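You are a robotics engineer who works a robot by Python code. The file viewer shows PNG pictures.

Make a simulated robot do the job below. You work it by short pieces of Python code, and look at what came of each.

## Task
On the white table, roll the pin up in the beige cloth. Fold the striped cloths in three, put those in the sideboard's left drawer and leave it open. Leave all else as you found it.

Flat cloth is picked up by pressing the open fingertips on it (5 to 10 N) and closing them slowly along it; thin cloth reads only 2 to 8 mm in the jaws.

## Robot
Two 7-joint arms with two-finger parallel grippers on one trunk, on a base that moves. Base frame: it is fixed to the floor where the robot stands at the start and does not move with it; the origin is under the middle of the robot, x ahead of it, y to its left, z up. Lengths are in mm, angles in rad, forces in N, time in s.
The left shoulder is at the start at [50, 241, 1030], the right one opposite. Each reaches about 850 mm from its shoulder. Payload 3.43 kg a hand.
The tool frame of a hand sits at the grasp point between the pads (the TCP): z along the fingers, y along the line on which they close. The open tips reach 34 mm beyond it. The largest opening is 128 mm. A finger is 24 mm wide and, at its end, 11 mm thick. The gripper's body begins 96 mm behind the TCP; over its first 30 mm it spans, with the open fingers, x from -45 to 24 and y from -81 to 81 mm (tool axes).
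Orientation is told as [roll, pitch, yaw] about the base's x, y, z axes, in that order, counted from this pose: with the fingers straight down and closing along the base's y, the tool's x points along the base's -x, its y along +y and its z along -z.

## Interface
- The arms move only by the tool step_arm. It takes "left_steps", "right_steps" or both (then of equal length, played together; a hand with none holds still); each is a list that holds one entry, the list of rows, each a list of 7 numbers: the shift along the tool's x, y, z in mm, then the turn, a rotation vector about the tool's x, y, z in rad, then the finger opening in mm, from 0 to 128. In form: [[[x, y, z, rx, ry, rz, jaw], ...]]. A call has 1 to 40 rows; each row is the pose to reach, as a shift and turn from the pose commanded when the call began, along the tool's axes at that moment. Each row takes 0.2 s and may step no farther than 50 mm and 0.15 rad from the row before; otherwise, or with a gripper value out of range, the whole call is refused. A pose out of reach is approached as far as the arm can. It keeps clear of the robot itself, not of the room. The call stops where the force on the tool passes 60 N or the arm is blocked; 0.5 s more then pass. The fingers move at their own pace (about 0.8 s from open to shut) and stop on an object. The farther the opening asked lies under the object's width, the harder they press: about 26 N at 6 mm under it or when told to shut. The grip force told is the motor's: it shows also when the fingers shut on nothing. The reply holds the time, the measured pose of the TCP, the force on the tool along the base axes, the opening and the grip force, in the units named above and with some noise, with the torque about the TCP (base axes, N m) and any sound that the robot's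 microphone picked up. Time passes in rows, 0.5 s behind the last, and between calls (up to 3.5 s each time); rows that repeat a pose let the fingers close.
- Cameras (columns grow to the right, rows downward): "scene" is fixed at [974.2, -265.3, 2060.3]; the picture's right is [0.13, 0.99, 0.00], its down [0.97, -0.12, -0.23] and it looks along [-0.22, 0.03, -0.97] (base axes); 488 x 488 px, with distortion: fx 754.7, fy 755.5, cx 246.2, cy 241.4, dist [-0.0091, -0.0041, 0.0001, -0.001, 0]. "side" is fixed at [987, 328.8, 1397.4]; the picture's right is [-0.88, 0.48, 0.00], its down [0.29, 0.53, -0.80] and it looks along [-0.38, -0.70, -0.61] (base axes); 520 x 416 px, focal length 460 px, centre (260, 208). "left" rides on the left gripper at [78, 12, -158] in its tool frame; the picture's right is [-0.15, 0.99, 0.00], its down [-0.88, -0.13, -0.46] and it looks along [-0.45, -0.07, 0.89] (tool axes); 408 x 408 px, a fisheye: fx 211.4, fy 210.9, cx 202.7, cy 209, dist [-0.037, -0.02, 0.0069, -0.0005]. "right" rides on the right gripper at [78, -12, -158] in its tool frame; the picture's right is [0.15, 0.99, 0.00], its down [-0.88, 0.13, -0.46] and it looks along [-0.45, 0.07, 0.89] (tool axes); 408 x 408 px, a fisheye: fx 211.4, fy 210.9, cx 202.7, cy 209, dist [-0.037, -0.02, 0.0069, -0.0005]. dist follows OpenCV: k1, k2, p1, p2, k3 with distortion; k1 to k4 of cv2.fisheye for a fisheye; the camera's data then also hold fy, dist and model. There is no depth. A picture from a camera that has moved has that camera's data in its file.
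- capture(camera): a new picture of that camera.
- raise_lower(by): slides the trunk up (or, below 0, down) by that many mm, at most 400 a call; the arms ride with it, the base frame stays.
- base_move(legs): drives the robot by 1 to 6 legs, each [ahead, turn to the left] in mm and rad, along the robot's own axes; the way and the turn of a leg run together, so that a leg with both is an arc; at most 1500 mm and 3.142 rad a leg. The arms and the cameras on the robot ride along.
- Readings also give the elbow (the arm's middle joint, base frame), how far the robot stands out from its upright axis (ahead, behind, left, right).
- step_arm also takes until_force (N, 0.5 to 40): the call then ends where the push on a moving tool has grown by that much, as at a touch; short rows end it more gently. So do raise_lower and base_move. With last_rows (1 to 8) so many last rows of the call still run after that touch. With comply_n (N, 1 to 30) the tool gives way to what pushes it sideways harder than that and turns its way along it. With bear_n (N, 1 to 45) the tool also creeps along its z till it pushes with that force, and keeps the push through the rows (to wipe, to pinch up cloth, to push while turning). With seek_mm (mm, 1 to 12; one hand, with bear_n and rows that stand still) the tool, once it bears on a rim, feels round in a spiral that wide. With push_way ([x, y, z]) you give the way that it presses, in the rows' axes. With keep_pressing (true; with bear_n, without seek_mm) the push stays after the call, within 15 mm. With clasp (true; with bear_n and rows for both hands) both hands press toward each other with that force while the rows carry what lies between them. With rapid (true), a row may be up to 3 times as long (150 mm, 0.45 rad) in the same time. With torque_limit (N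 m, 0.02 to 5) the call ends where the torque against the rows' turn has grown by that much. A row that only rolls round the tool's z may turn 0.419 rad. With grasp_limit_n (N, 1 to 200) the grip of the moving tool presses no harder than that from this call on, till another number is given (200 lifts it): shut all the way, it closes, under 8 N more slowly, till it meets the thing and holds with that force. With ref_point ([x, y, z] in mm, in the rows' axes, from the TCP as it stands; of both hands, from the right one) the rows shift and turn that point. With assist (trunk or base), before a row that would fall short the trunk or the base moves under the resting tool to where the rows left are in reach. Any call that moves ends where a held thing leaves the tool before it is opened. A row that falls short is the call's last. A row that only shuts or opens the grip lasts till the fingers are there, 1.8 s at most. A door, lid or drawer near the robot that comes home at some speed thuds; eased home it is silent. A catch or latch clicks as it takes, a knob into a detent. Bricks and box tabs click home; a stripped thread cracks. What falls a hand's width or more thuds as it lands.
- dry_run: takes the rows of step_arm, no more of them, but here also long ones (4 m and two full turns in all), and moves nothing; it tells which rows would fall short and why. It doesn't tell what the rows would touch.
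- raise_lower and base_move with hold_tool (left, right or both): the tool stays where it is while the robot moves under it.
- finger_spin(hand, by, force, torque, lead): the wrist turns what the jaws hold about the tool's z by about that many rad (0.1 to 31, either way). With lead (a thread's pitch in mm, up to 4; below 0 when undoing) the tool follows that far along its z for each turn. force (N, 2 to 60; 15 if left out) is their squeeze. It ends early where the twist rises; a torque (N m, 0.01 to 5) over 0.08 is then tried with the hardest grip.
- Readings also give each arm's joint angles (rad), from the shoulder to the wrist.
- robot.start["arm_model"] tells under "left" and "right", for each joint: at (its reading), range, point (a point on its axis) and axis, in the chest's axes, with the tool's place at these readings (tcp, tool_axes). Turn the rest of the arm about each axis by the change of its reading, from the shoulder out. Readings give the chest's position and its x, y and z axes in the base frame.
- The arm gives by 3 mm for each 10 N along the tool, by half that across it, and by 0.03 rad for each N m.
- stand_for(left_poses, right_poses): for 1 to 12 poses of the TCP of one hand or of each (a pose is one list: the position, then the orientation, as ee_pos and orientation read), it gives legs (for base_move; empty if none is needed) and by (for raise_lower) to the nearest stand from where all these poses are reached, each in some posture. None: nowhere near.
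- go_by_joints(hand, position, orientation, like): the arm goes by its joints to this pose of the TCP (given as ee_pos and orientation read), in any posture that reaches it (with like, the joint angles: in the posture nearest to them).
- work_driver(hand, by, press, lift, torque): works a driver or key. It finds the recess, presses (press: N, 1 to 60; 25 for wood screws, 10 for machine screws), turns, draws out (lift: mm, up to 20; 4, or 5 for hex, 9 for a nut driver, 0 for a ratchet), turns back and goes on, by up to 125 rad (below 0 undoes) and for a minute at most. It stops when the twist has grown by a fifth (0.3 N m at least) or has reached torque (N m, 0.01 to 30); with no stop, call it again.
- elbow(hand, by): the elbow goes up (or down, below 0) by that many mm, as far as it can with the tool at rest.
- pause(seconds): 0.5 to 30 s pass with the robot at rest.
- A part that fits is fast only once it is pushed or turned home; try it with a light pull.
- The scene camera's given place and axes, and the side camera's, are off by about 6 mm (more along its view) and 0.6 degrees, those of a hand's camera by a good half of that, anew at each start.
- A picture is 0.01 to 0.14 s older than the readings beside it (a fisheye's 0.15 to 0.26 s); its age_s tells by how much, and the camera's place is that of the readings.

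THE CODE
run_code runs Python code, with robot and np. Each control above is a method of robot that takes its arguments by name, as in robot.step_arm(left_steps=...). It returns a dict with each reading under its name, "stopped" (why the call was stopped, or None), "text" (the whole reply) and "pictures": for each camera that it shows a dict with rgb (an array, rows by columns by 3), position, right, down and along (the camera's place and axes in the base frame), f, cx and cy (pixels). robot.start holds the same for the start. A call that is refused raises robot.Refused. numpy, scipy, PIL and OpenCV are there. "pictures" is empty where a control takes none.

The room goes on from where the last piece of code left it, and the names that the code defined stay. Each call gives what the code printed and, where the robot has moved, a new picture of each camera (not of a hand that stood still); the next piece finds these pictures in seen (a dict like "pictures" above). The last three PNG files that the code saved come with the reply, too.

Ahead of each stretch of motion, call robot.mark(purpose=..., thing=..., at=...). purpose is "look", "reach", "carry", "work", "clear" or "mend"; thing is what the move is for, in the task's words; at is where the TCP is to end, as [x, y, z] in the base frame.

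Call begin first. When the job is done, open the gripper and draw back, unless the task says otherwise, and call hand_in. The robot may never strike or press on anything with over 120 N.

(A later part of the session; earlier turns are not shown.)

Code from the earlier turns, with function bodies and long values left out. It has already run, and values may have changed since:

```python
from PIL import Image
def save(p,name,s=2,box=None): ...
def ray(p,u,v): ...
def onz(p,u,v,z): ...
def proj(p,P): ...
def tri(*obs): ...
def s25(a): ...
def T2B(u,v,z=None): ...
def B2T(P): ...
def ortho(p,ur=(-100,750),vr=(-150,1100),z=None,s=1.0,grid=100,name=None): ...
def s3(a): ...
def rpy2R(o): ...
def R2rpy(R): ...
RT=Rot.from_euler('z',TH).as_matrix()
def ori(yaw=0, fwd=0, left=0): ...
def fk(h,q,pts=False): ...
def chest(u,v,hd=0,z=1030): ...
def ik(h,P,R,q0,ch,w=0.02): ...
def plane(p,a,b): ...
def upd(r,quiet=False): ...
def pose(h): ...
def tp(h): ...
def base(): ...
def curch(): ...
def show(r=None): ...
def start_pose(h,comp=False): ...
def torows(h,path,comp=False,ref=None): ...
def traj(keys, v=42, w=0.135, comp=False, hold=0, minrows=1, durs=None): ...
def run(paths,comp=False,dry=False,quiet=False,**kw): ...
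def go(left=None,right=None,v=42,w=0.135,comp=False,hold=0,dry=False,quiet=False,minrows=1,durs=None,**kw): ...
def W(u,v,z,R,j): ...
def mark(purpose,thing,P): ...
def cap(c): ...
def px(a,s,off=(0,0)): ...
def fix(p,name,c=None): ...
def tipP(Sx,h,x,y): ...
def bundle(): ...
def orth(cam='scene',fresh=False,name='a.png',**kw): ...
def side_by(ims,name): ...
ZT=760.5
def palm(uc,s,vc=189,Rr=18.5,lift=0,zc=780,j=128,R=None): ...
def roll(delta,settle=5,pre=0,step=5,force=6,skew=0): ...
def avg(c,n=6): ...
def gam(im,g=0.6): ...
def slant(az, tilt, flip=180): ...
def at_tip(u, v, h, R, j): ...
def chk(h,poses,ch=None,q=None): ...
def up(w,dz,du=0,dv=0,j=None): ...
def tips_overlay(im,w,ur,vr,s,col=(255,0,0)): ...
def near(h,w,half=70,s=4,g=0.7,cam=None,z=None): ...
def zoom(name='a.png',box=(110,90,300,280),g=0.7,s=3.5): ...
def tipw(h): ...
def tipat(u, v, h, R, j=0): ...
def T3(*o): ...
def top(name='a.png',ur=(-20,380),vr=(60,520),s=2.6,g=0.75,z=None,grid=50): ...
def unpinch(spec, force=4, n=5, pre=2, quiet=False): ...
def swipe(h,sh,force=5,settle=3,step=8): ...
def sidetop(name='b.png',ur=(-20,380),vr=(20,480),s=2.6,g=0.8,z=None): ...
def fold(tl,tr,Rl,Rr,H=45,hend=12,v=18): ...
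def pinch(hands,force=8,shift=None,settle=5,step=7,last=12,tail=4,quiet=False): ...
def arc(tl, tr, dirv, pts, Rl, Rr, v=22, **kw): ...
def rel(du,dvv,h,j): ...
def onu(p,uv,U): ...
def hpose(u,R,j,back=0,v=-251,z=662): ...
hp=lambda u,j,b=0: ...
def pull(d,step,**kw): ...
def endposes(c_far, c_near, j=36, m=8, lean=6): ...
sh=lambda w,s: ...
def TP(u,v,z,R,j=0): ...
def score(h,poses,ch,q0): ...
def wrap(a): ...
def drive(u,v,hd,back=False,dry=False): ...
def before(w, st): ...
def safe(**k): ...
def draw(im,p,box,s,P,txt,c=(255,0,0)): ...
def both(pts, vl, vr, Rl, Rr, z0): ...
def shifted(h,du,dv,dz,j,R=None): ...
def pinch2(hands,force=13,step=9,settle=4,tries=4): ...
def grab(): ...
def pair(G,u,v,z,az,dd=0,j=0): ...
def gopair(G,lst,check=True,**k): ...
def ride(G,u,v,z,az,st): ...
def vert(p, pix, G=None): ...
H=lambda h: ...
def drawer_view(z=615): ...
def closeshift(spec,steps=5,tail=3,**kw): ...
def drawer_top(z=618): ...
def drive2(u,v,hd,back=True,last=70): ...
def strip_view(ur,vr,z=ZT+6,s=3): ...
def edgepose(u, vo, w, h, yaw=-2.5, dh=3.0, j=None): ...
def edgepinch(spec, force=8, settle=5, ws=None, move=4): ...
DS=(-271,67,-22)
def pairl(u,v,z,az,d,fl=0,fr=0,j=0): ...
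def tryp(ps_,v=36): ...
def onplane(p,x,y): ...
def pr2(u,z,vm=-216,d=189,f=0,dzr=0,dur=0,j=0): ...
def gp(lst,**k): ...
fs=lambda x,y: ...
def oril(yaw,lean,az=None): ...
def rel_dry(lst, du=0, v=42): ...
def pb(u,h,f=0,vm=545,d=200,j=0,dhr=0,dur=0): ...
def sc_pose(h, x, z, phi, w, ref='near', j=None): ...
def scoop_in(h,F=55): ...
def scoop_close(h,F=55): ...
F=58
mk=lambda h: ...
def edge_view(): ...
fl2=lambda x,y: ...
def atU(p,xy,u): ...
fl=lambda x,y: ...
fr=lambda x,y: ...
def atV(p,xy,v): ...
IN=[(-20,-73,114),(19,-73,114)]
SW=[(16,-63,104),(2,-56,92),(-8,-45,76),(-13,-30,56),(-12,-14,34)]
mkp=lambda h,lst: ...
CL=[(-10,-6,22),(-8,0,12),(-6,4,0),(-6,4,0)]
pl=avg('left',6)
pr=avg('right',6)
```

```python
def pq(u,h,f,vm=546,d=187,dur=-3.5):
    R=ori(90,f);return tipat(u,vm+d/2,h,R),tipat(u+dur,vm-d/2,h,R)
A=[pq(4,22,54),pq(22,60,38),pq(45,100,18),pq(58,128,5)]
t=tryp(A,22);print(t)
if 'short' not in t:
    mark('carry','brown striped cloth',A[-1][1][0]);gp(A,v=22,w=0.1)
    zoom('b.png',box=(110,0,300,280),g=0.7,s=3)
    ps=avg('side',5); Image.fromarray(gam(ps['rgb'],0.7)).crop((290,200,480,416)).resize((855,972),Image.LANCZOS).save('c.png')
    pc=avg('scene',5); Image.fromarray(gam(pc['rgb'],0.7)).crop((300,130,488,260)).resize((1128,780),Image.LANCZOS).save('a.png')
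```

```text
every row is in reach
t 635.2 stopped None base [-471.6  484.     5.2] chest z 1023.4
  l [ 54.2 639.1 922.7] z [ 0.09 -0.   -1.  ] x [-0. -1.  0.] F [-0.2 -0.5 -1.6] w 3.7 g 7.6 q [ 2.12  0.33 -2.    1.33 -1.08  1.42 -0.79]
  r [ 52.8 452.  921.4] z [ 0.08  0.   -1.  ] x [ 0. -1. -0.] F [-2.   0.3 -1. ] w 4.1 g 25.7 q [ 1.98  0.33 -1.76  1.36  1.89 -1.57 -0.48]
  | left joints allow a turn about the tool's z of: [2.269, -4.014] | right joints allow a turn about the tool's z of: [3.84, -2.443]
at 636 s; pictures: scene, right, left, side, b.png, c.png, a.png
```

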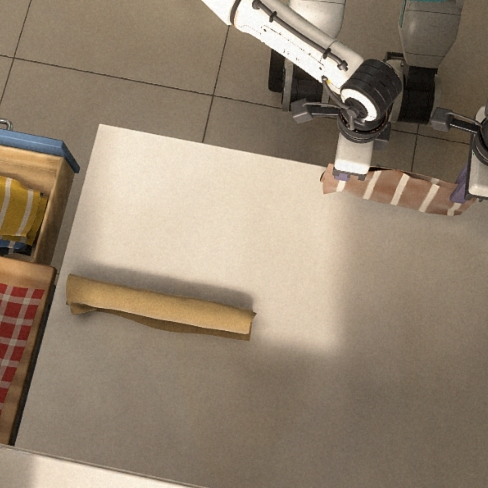

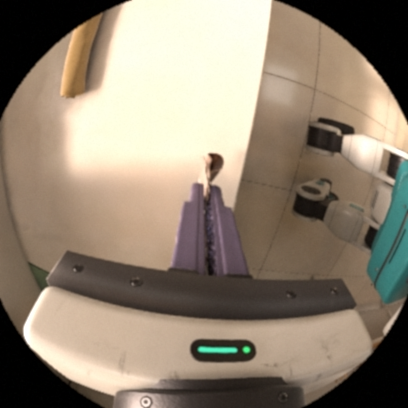

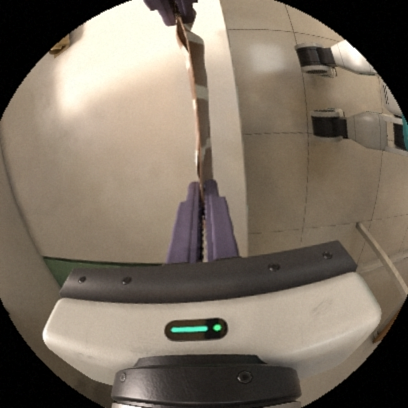

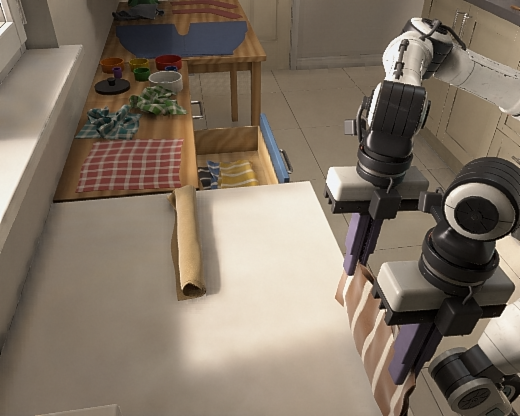

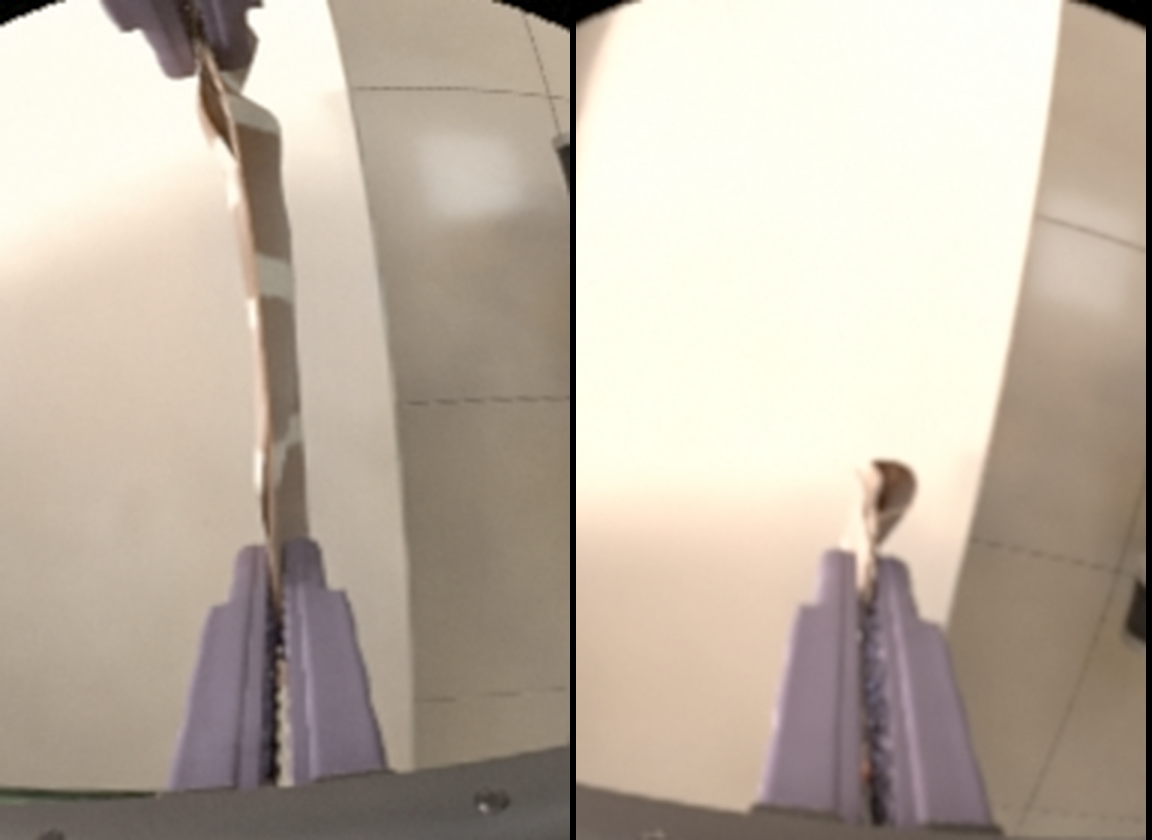

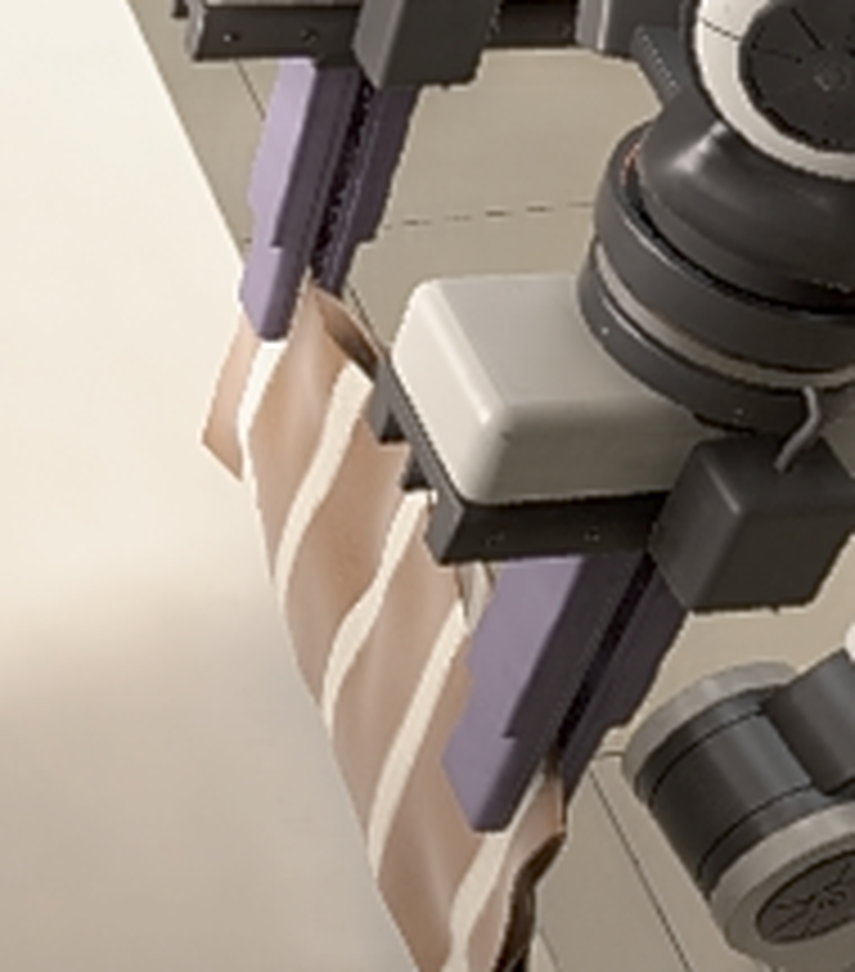

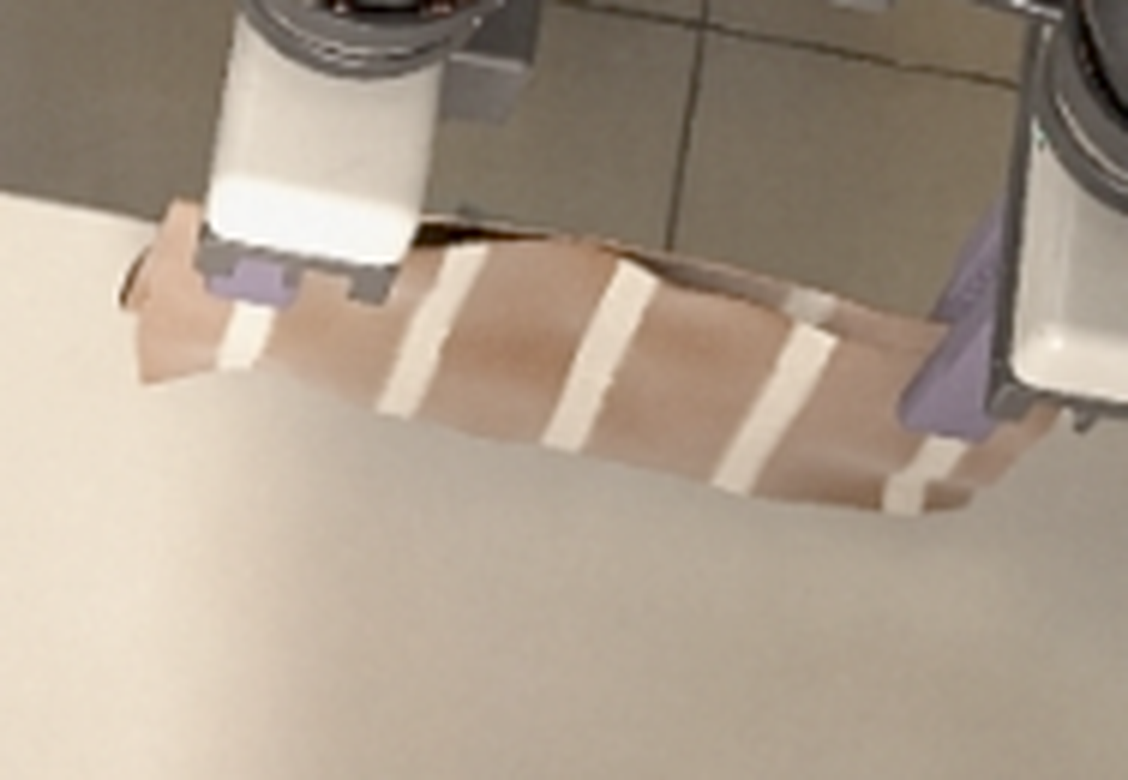

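```python
e=ride(None,185,-214,890,90,DS);print(e)
A=[pairl(62,500,891,102,187),pairl(e[0],e[1],892,e[3],187)]
t=tryp(A,36);print(t,drive(*DS,dry=True))
if 'short' not in t:
    mark('carry','brown striped cloth',T2B(185,-307,926));gp(A,v=36,quiet=True);drive(*DS)
    pl=avg('left',6); pl['rgb']=gam(pl['rgb'],0.6);pr=avg('right',6); pr['rgb']=gam(pr['rgb'],0.6)
    side_by([ortho(pl,ur=(40,320),vr=(-440,-40),s=1.7,grid=20,z=630),ortho(pr,ur=(40,320),vr=(-440,-40),s=1.7,grid=20,z=630)],'a.png')
    ps=avg('side',8); Image.fromarray(gam(ps['rgb'],0.7)).crop((170,80,300,200)).resize((1040,960),Image.LANCZOS).save('c.png')
```

```text
(np.float64(62.41991305134829), np.float64(442.3389776104228), 890, np.float64(117.18526804593395))
every row is in reach [[0, -1.2129107213260713], [462.7048692321909, 0], [0, 0.7384382858873186]]
t 645.3 stopped None base [-279.4   69.8  -22.6] chest z 1024.3
  l [ 174.8 -126.6  925.1] z [ 0.  0. -1.] x [-0.01 -1.   -0.  ] F [ 0.6  1.6 -0.8] w 3.7 g 7.1 q [ 2.13  0.04 -2.    1.19 -0.9   1.46 -0.2 ]
  r [ 172.6 -313.7  926.3] z [ 0.  0. -1.] x [-0.01 -1.   -0.  ] F [-0.2  0.3  0.8] w 4.1 g 26.1 q [ 1.92  0.43 -1.73  1.13  1.86 -1.69 -1.26]
at 646 s; pictures: scene, right, left, side, a.png, c.png
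```

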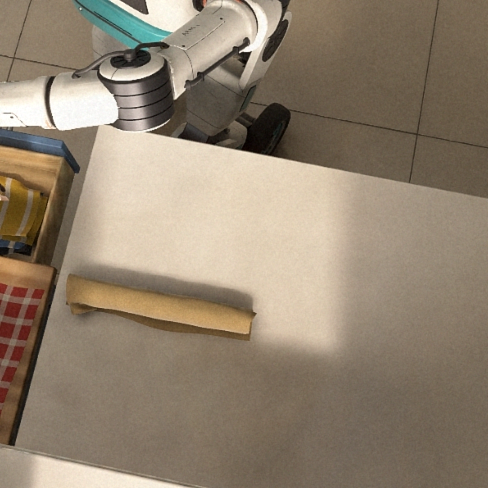

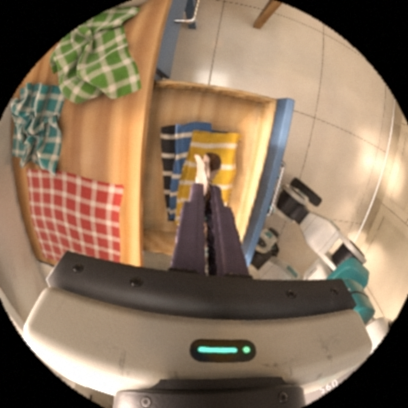

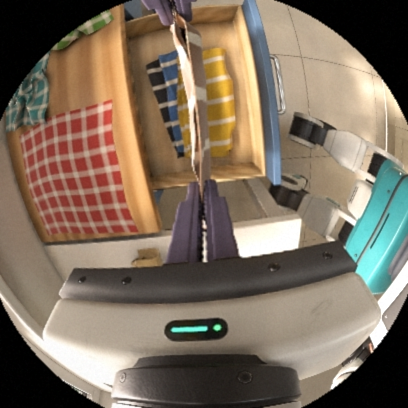

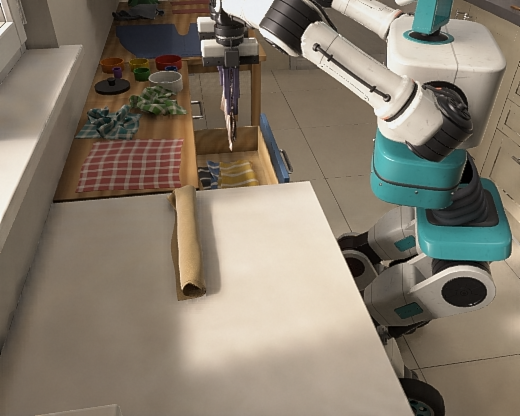

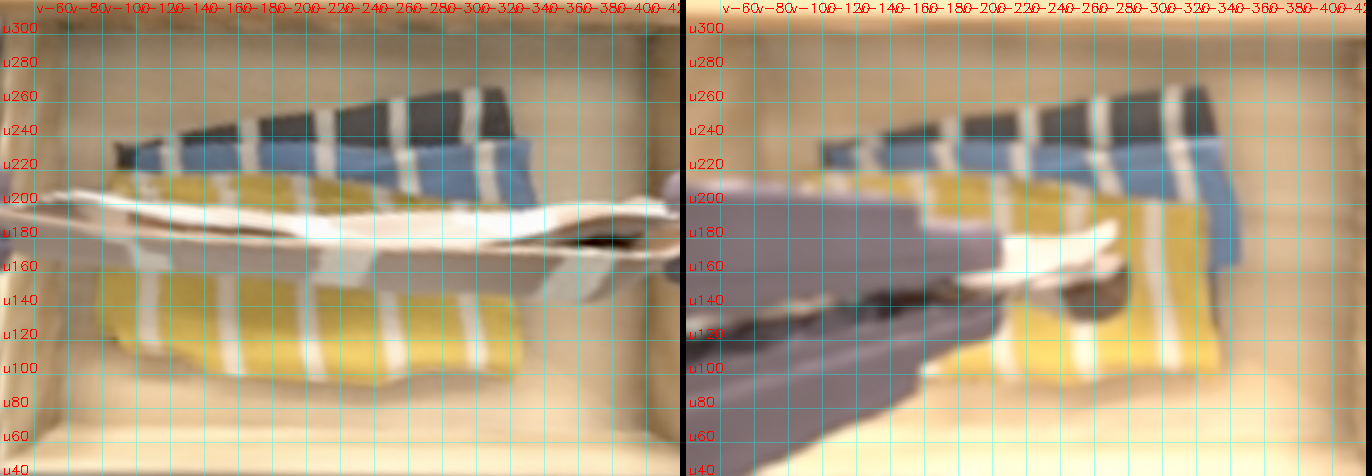

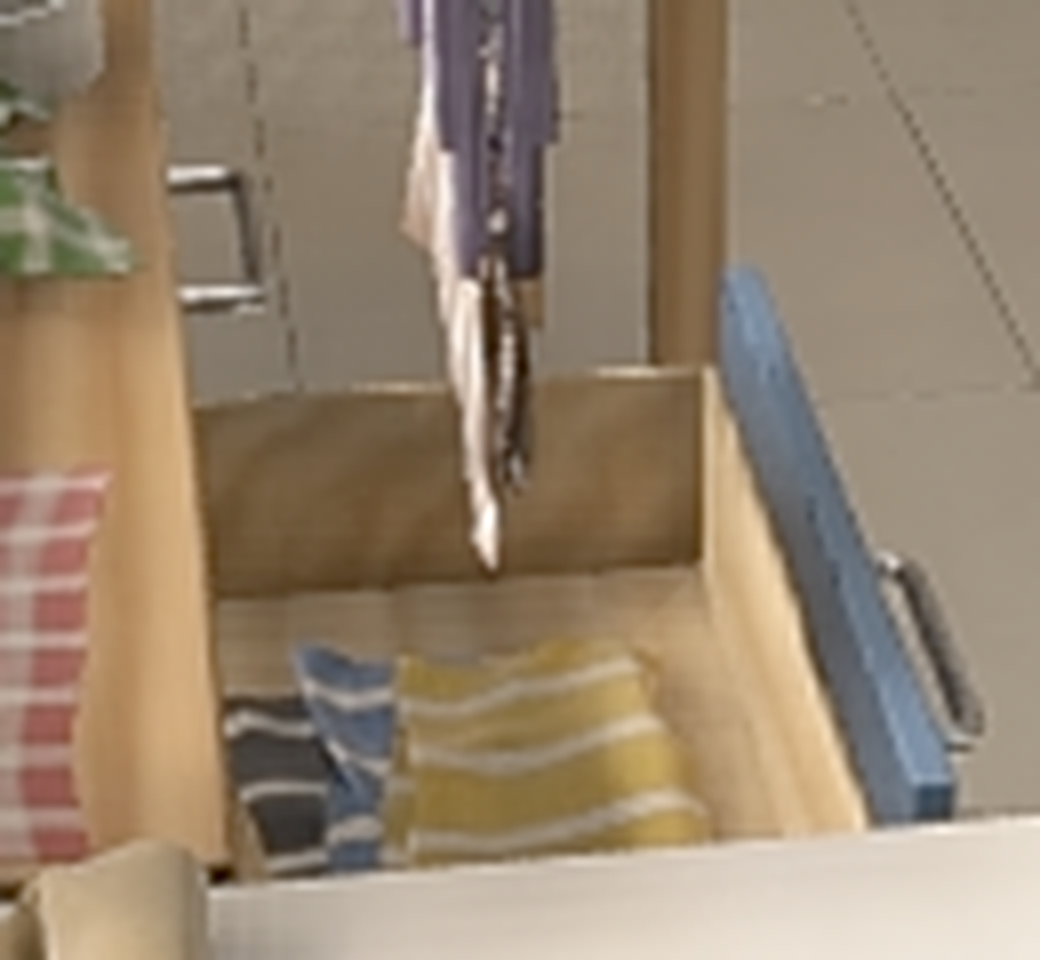

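```python
q2=lambda u,z,j=0,f=0:pr2(u,z,vm=-215,d=187,j=j,f=f,dur=0)
A=[q2(215,810),q2(240,742),q2(231,717),q2(210,696),q2(186,672),q2(166,652),q2(153,638)]
t=tryp(A,22);print(t)
if 'short' not in t:
    mark('carry','brown striped cloth',A[-1][1][0]);gp(A,v=22,durs=[4,4,2,2,2,2,2]);drawer_view(z=636)
```

```text
every row is in reach
t 649.8 stopped None base [-279.3   69.8  -22.6] chest z 1025.2
  l [ 153.3 -121.2  671.9] z [-0. -0. -1.] x [-0. -1.  0.] F [1.8 1.  1.7] w 3.7 g 6.8 q [ 1.75 -0.02 -2.24  1.33 -1.18  0.98 -0.01]
  r [ 152.9 -307.9  671.7] z [ 0.  0. -1.] x [-0. -1. -0.] F [1.  0.2 0.2] w 4.1 g 26.5 q [ 1.53  0.49 -1.9   1.28  1.64 -1.23 -1.17]
  | left joints allow a turn about the tool's z of: [2.967, -3.142] | right joints allow a turn about the tool's z of: [4.189, -1.745]
at 650 s; pictures: scene, right, left, side, a.png, b.png
```

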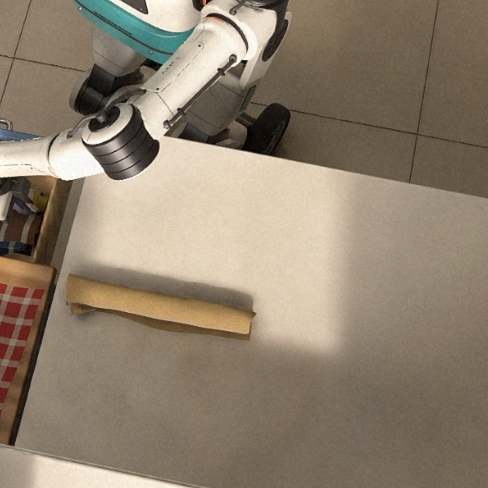

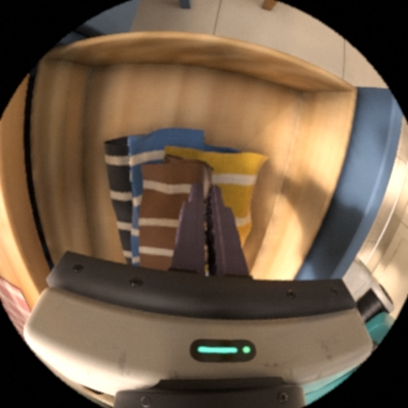

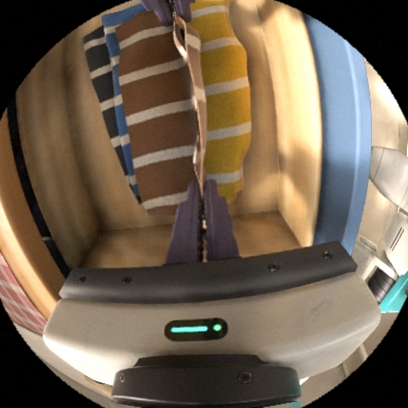

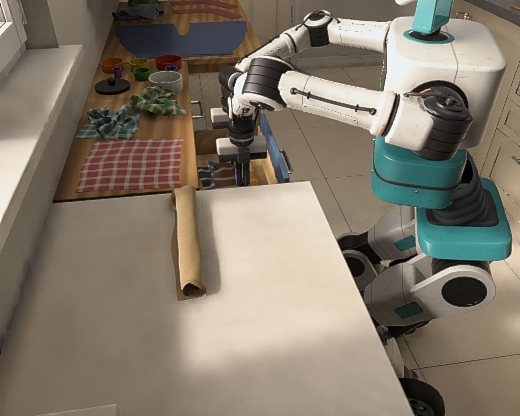

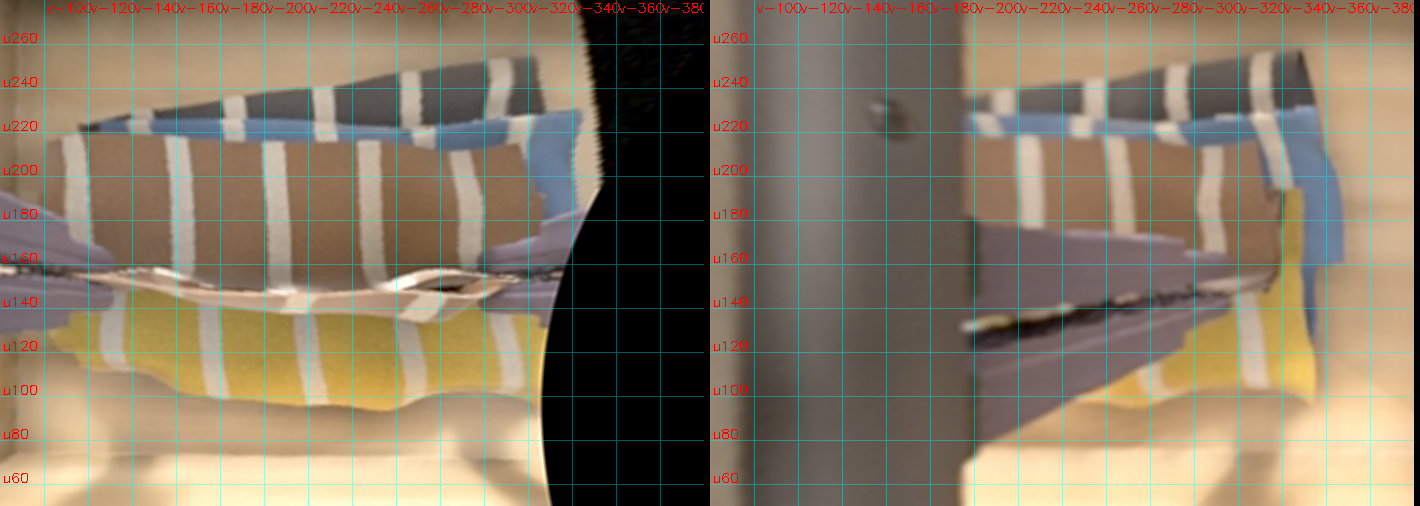

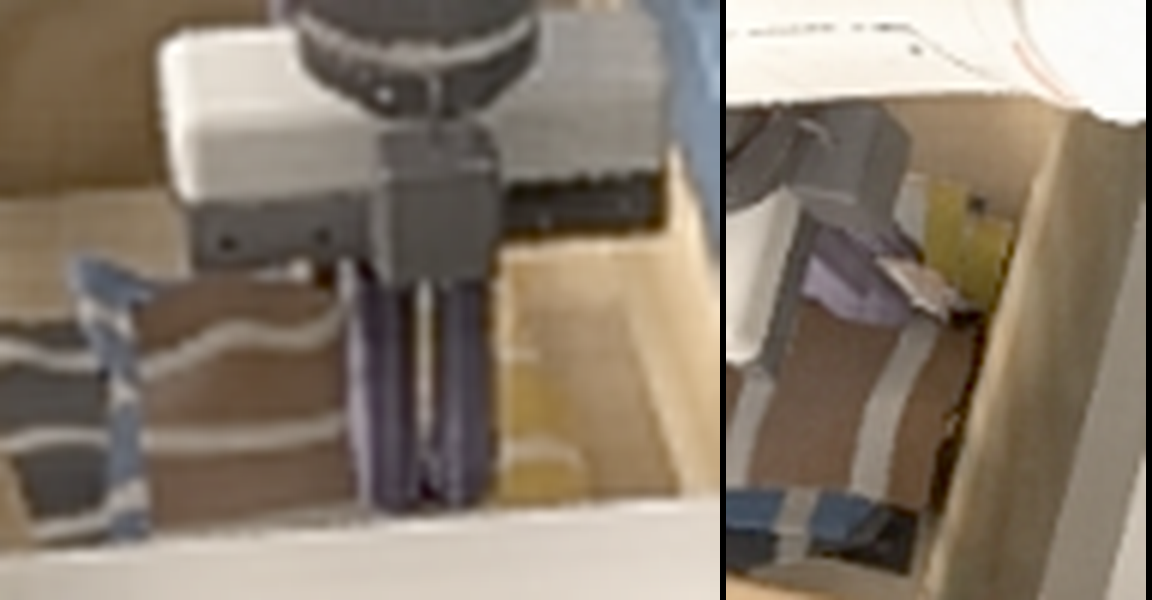

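```python
show()
D=[q2(148,633),q2(141,635,j=14),q2(131,640,j=30),q2(128,650,j=34),q2(135,700,j=34),q2(160,775,j=34)]
t=tryp(D,22);print(t)
if 'short' not in t:
    mark('clear','brown striped cloth',D[-1][1][0]);gp(D,durs=[1,2,2,2,2,3])
    drawer_top(z=634)
```

```text
t 649.8 stopped None base [-279.3   69.8  -22.6] chest z 1025.2
  l [ 153.3 -121.2  671.9] z [-0. -0. -1.] x [-0. -1.  0.] F [1.8 1.  1.7] w 3.7 g 6.8 q [ 1.75 -0.02 -2.24  1.33 -1.18  0.98 -0.01]
  r [ 152.9 -307.9  671.7] z [ 0.  0. -1.] x [-0. -1. -0.] F [1.  0.2 0.2] w 4.1 g 26.5 q [ 1.53  0.49 -1.9   1.28  1.64 -1.23 -1.17]
every row is in reach
t 652.7 stopped None base [-279.3   69.8  -22.6] chest z 1024.7
  l [ 159.4 -122.   809.1] z [-0.  0. -1.] x [ 0. -1. -0.] F [ 0.5  0.2 -1.3] w 33.7 g 0.0 q [ 1.98  0.05 -2.09  1.38 -1.04  1.22 -0.06]
  r [ 159.9 -308.5  809.7] z [-0. -0. -1.] x [-0. -1.  0.] F [-0.2 -0.2 -1.7] w 33.7 g 0.0 q [ 1.76  0.51 -1.82  1.32  1.76 -1.47 -1.18]
  | left joints allow a turn about the tool's z of: [2.967, -3.316] | right joints allow a turn about the tool's z of: [4.363, -1.745]
at 653 s; pictures: scene, right, left, side, a.png, b.png, c.png
```

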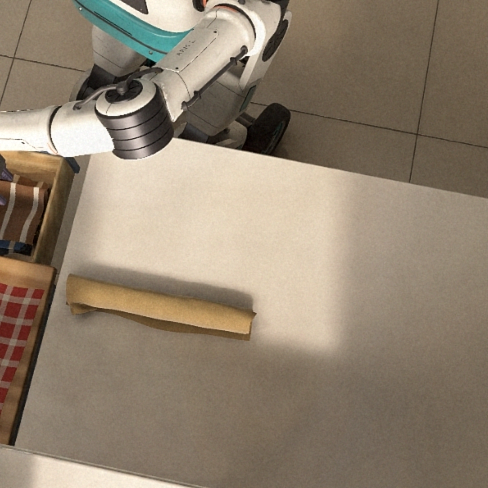

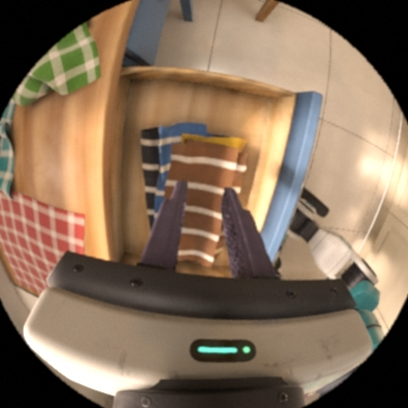

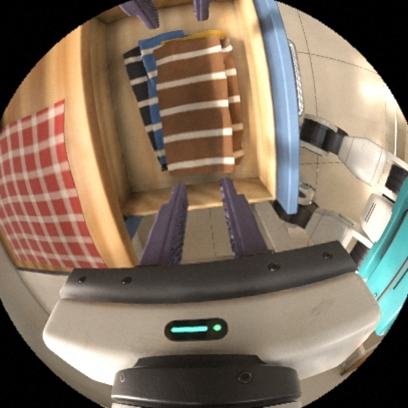

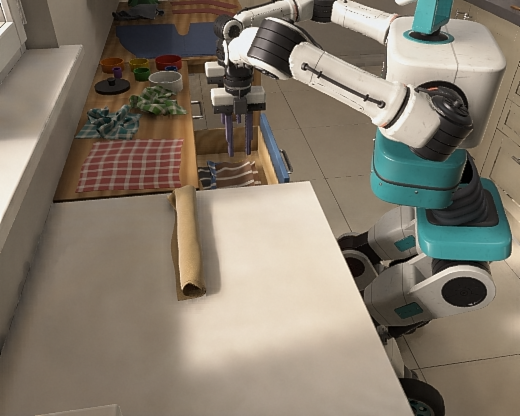

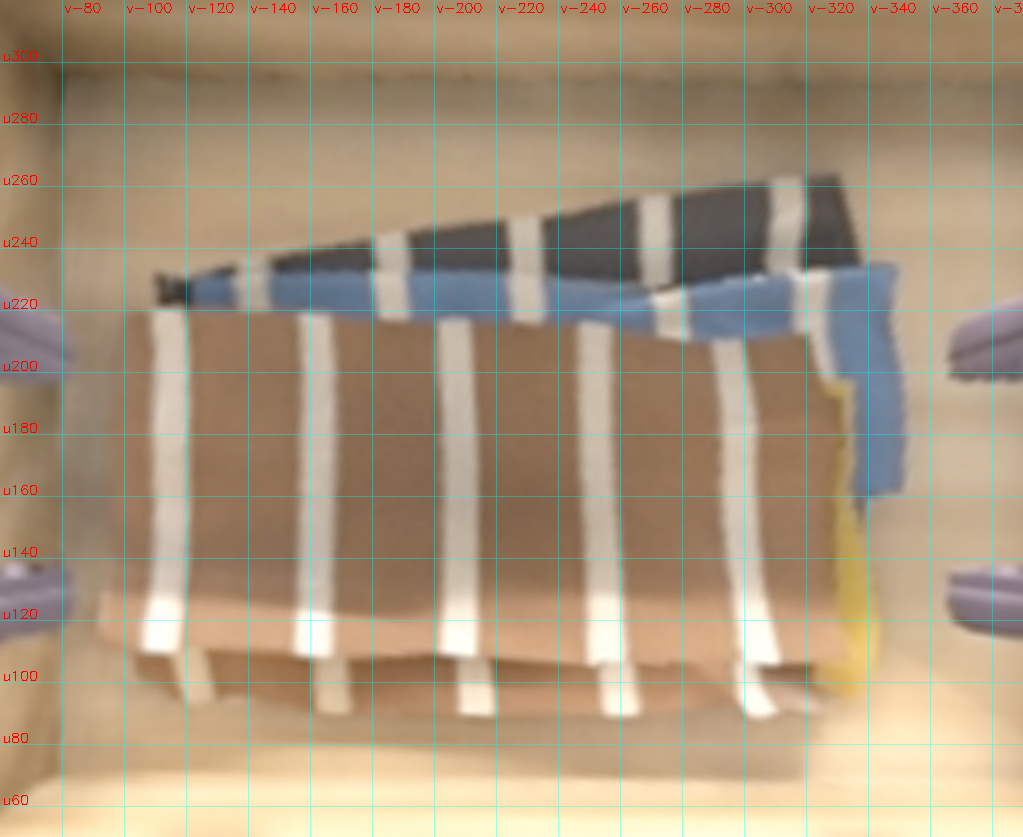

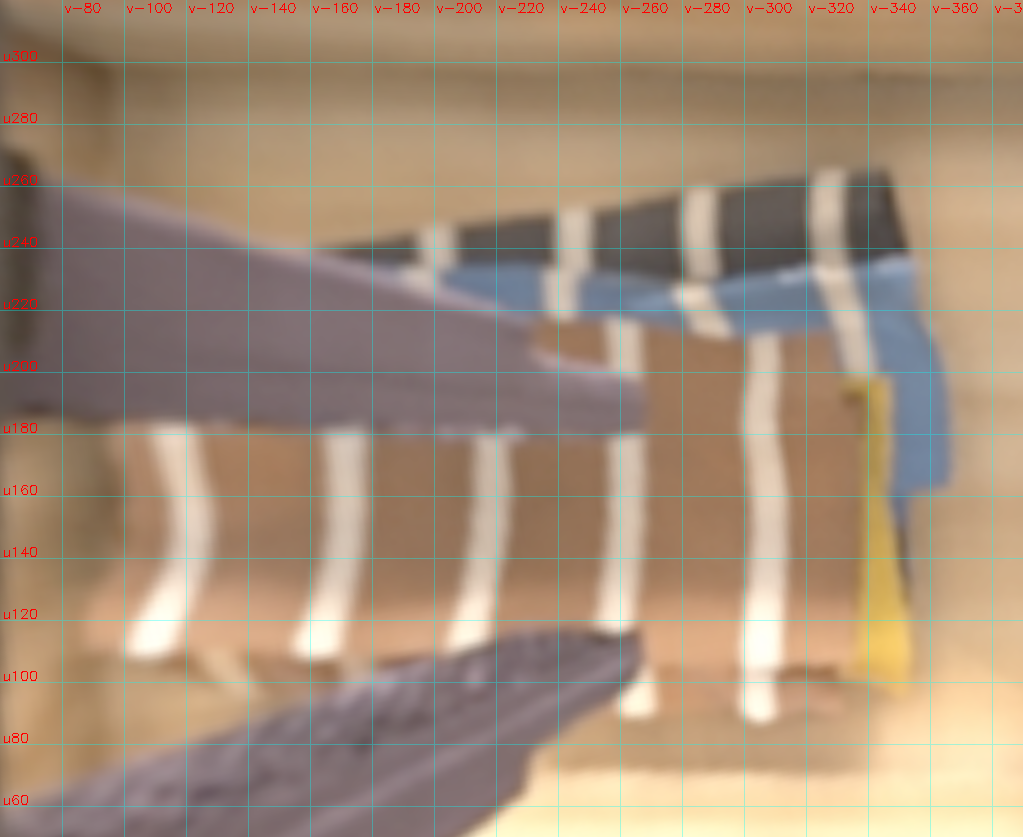

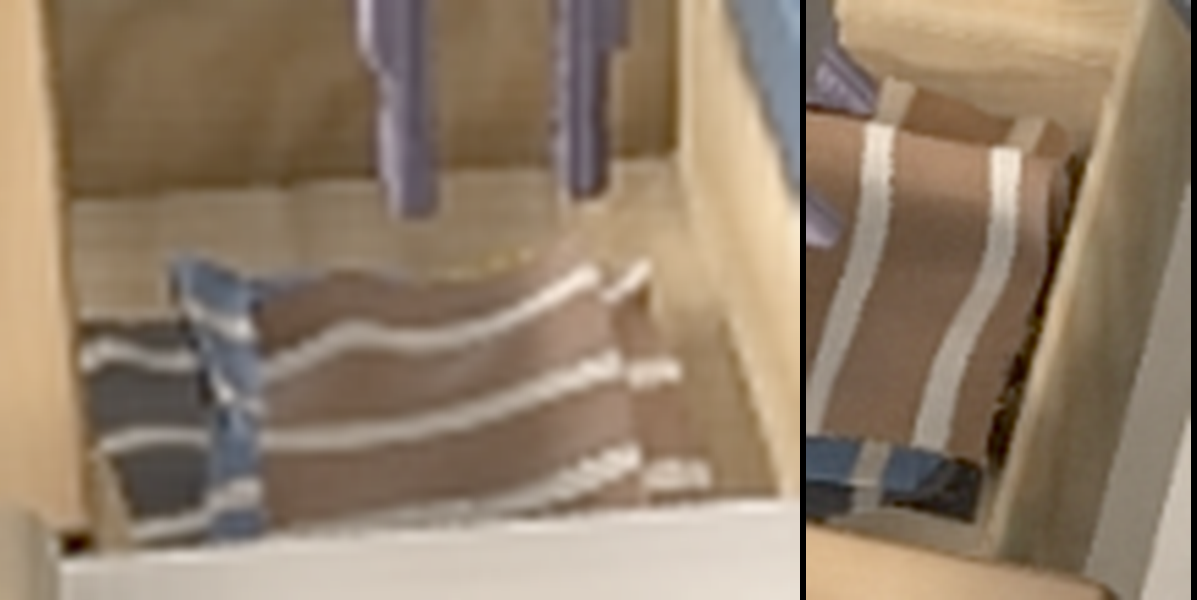

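```python
pl=avg('left',6);pr=avg('right',6);ps=avg('side',8);pc=avg('scene',8)
def o2p(p,x,y,z=634): return proj(p,T2B(320-y/3.1,-60-x/3.1,z))
for n,a,b in[('crest s5',(160,652),(148,657)),('crest s4',(313,655),(308,657)),('crest s1',(760,662),(762,663)),('bottom s1',(760,716),(762,720)),('flap s1',(728,340),(765,337)),('flap s2',(595,322),(625,318))]:
    print(n,T3((pl,*o2p(pl,*a)),(pr,*o2p(pr,*b))))
Image.fromarray(gam(ps['rgb'],0.7)).crop((40,0,300,200)).resize((1170,900),Image.LANCZOS).save('a.png')
top('b.png',ur=(230,400),vr=(-10,400),s=3,g=0.7,z=ZT+20,grid=20)
Image.fromarray(gam(ps['rgb'],0.7)).crop((145,175,235,315)).resize((630,980),Image.LANCZOS).save('c.png')
```

```text
crest s5 (array([ 110., -114.,  641.]), [0.5, 0.5])
crest s4 (array([ 109., -161.,  637.]), [0.2, 0.2])
crest s1 (array([ 106., -305.,  633.]), [0.2, 0.2])
bottom s1 (array([  88., -306.,  633.]), [0.7, 0.7])
flap s1 (array([ 214., -301.,  611.]), [0.3, 0.3])
flap s2 (array([ 220., -255.,  616.]), [0.0, 0.0])
at 653 s; pictures: a.png, b.png, c.png
```

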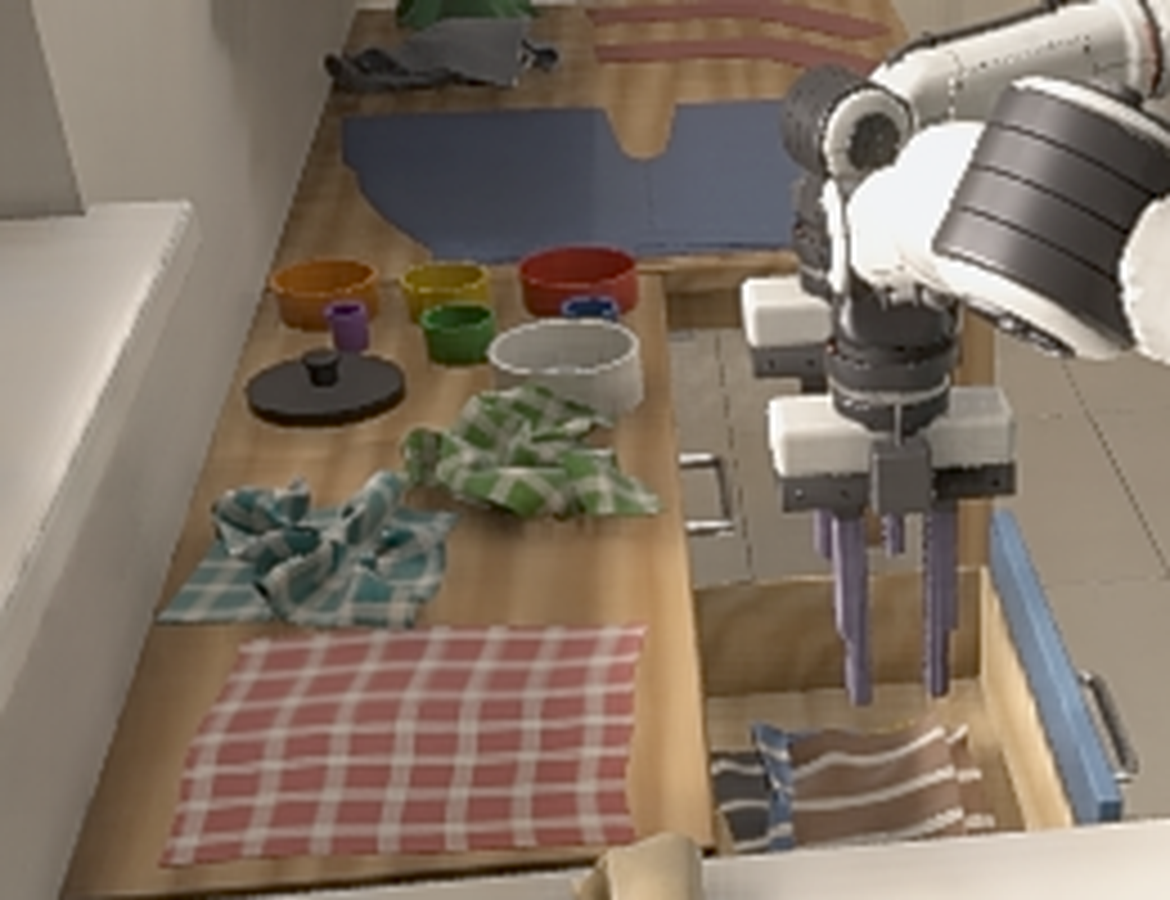

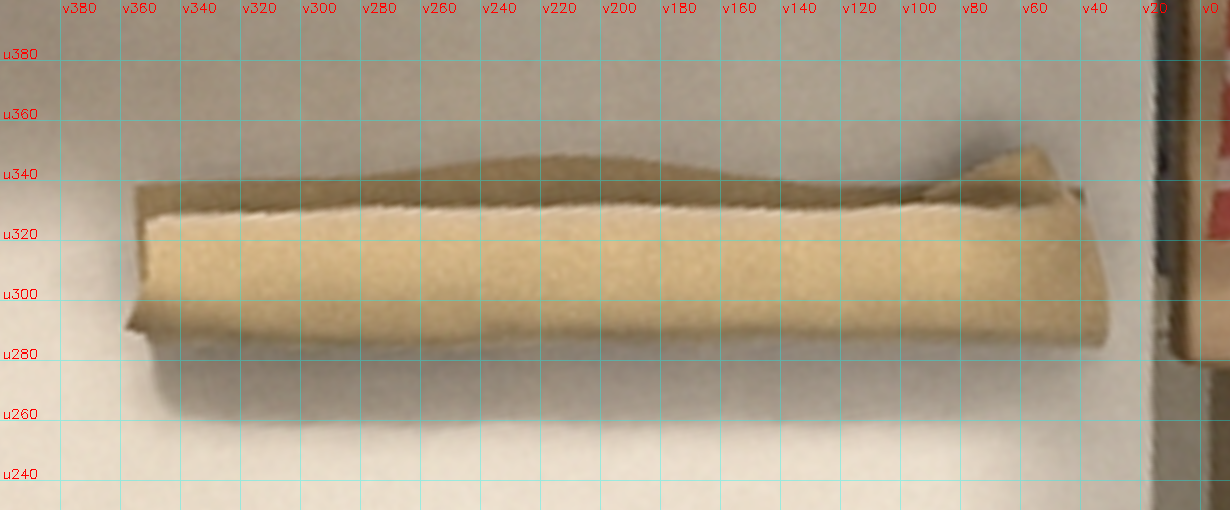

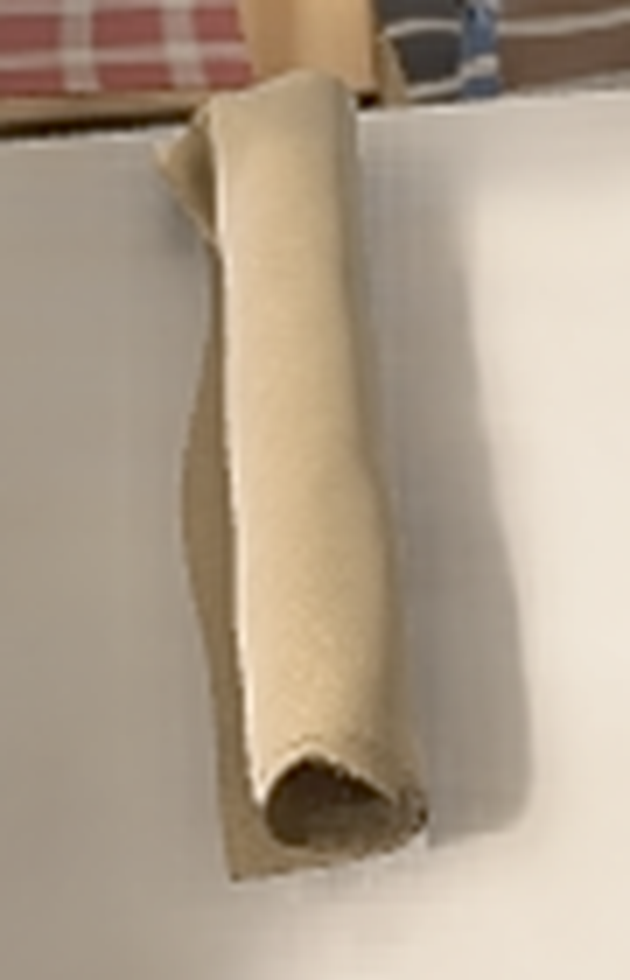

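```python
D=[(TP(110,-105,825,ori(88),55),TP(95,-320,825,ori(88),55)),(TP(35,-70,860,ori(82),70),TP(-10,-320,860,ori(82),70))]
t=tryp(D,40);print(t)
if 'short' not in t:
    mark('clear','brown striped cloth',D[-1][1][0]);gp(D,v=40)
    pl=avg('left',6); pl['rgb']=gam(pl['rgb'],0.6);pr=avg('right',6); pr['rgb']=gam(pr['rgb'],0.6)
    side_by([ortho(pl,ur=(20,320),vr=(-440,-40),s=1.7,grid=50,z=625),ortho(pr,ur=(20,320),vr=(-440,-40),s=1.7,grid=50,z=625)],'a.png')
```

```text
every row is in reach
t 654.7 stopped None base [-279.3   69.8  -22.6] chest z 1024.2
  l [ 35.2 -69.5 893.8] z [ 0. -0. -1.] x [-0.14 -0.99  0.  ] F [ 2.  -0.2 -0.7] w 69.6 g 0.1 q [ 2.27  0.18 -1.92  1.86 -0.94  1.24  0.13]
  r [ -10.1 -320.2  893.4] z [ 0.  0. -1.] x [-0.13 -0.99 -0.  ] F [ 1.   0.1 -1.3] w 69.6 g 0.1 q [ 2.01  1.01 -1.74  1.99  1.87 -1.65 -0.85]
  | left joints allow a turn about the tool's z of: [3.316, -3.665] | right joints allow a turn about the tool's z of: [3.84, -2.094]
at 655 s; pictures: scene, right, left, side, a.png
```

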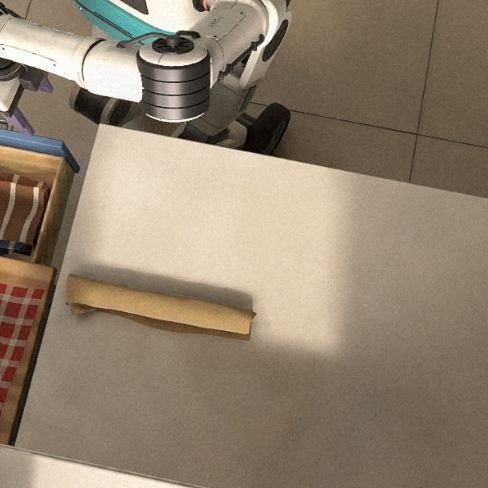

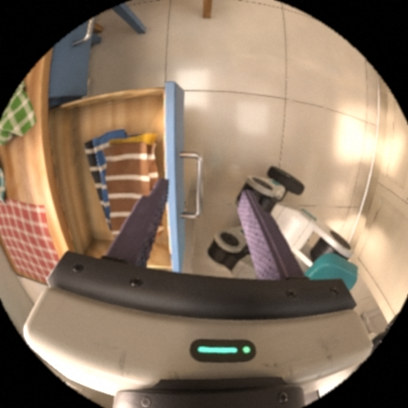

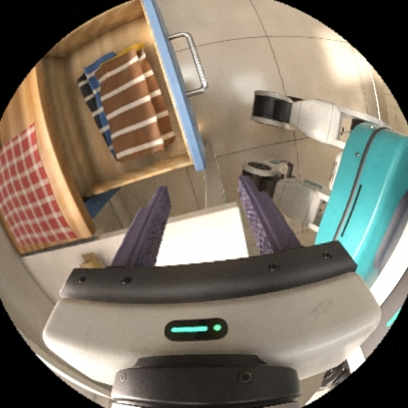

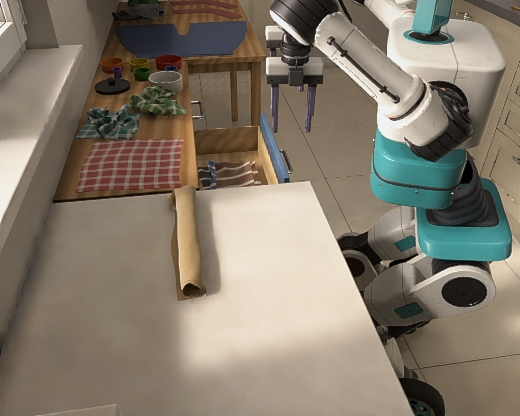

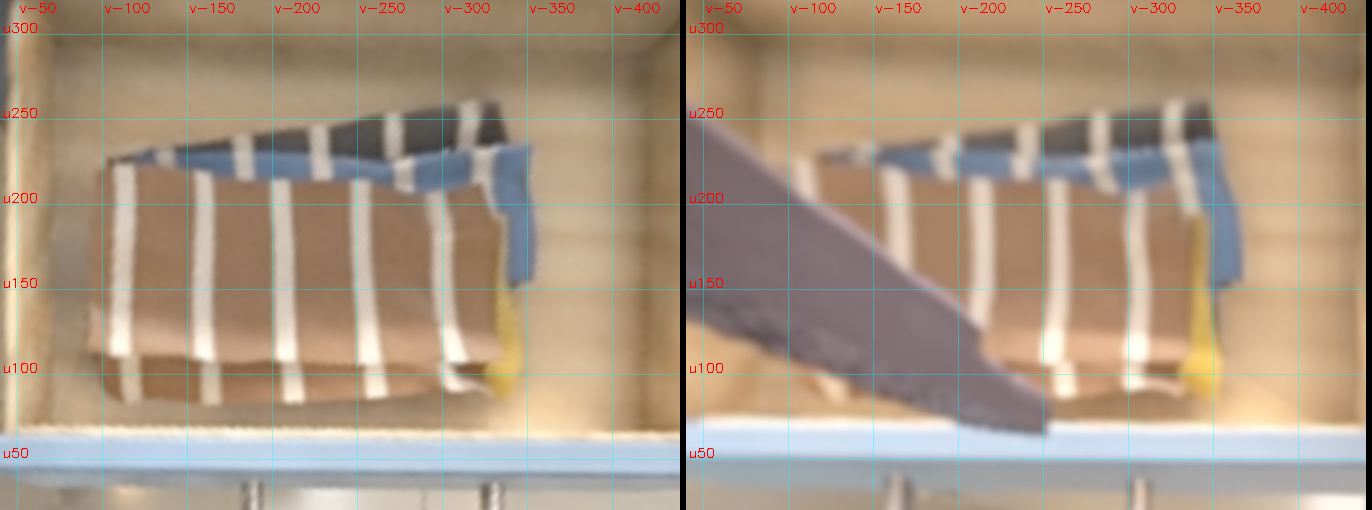

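Request:
hand_in()

```text
Handed in.
```

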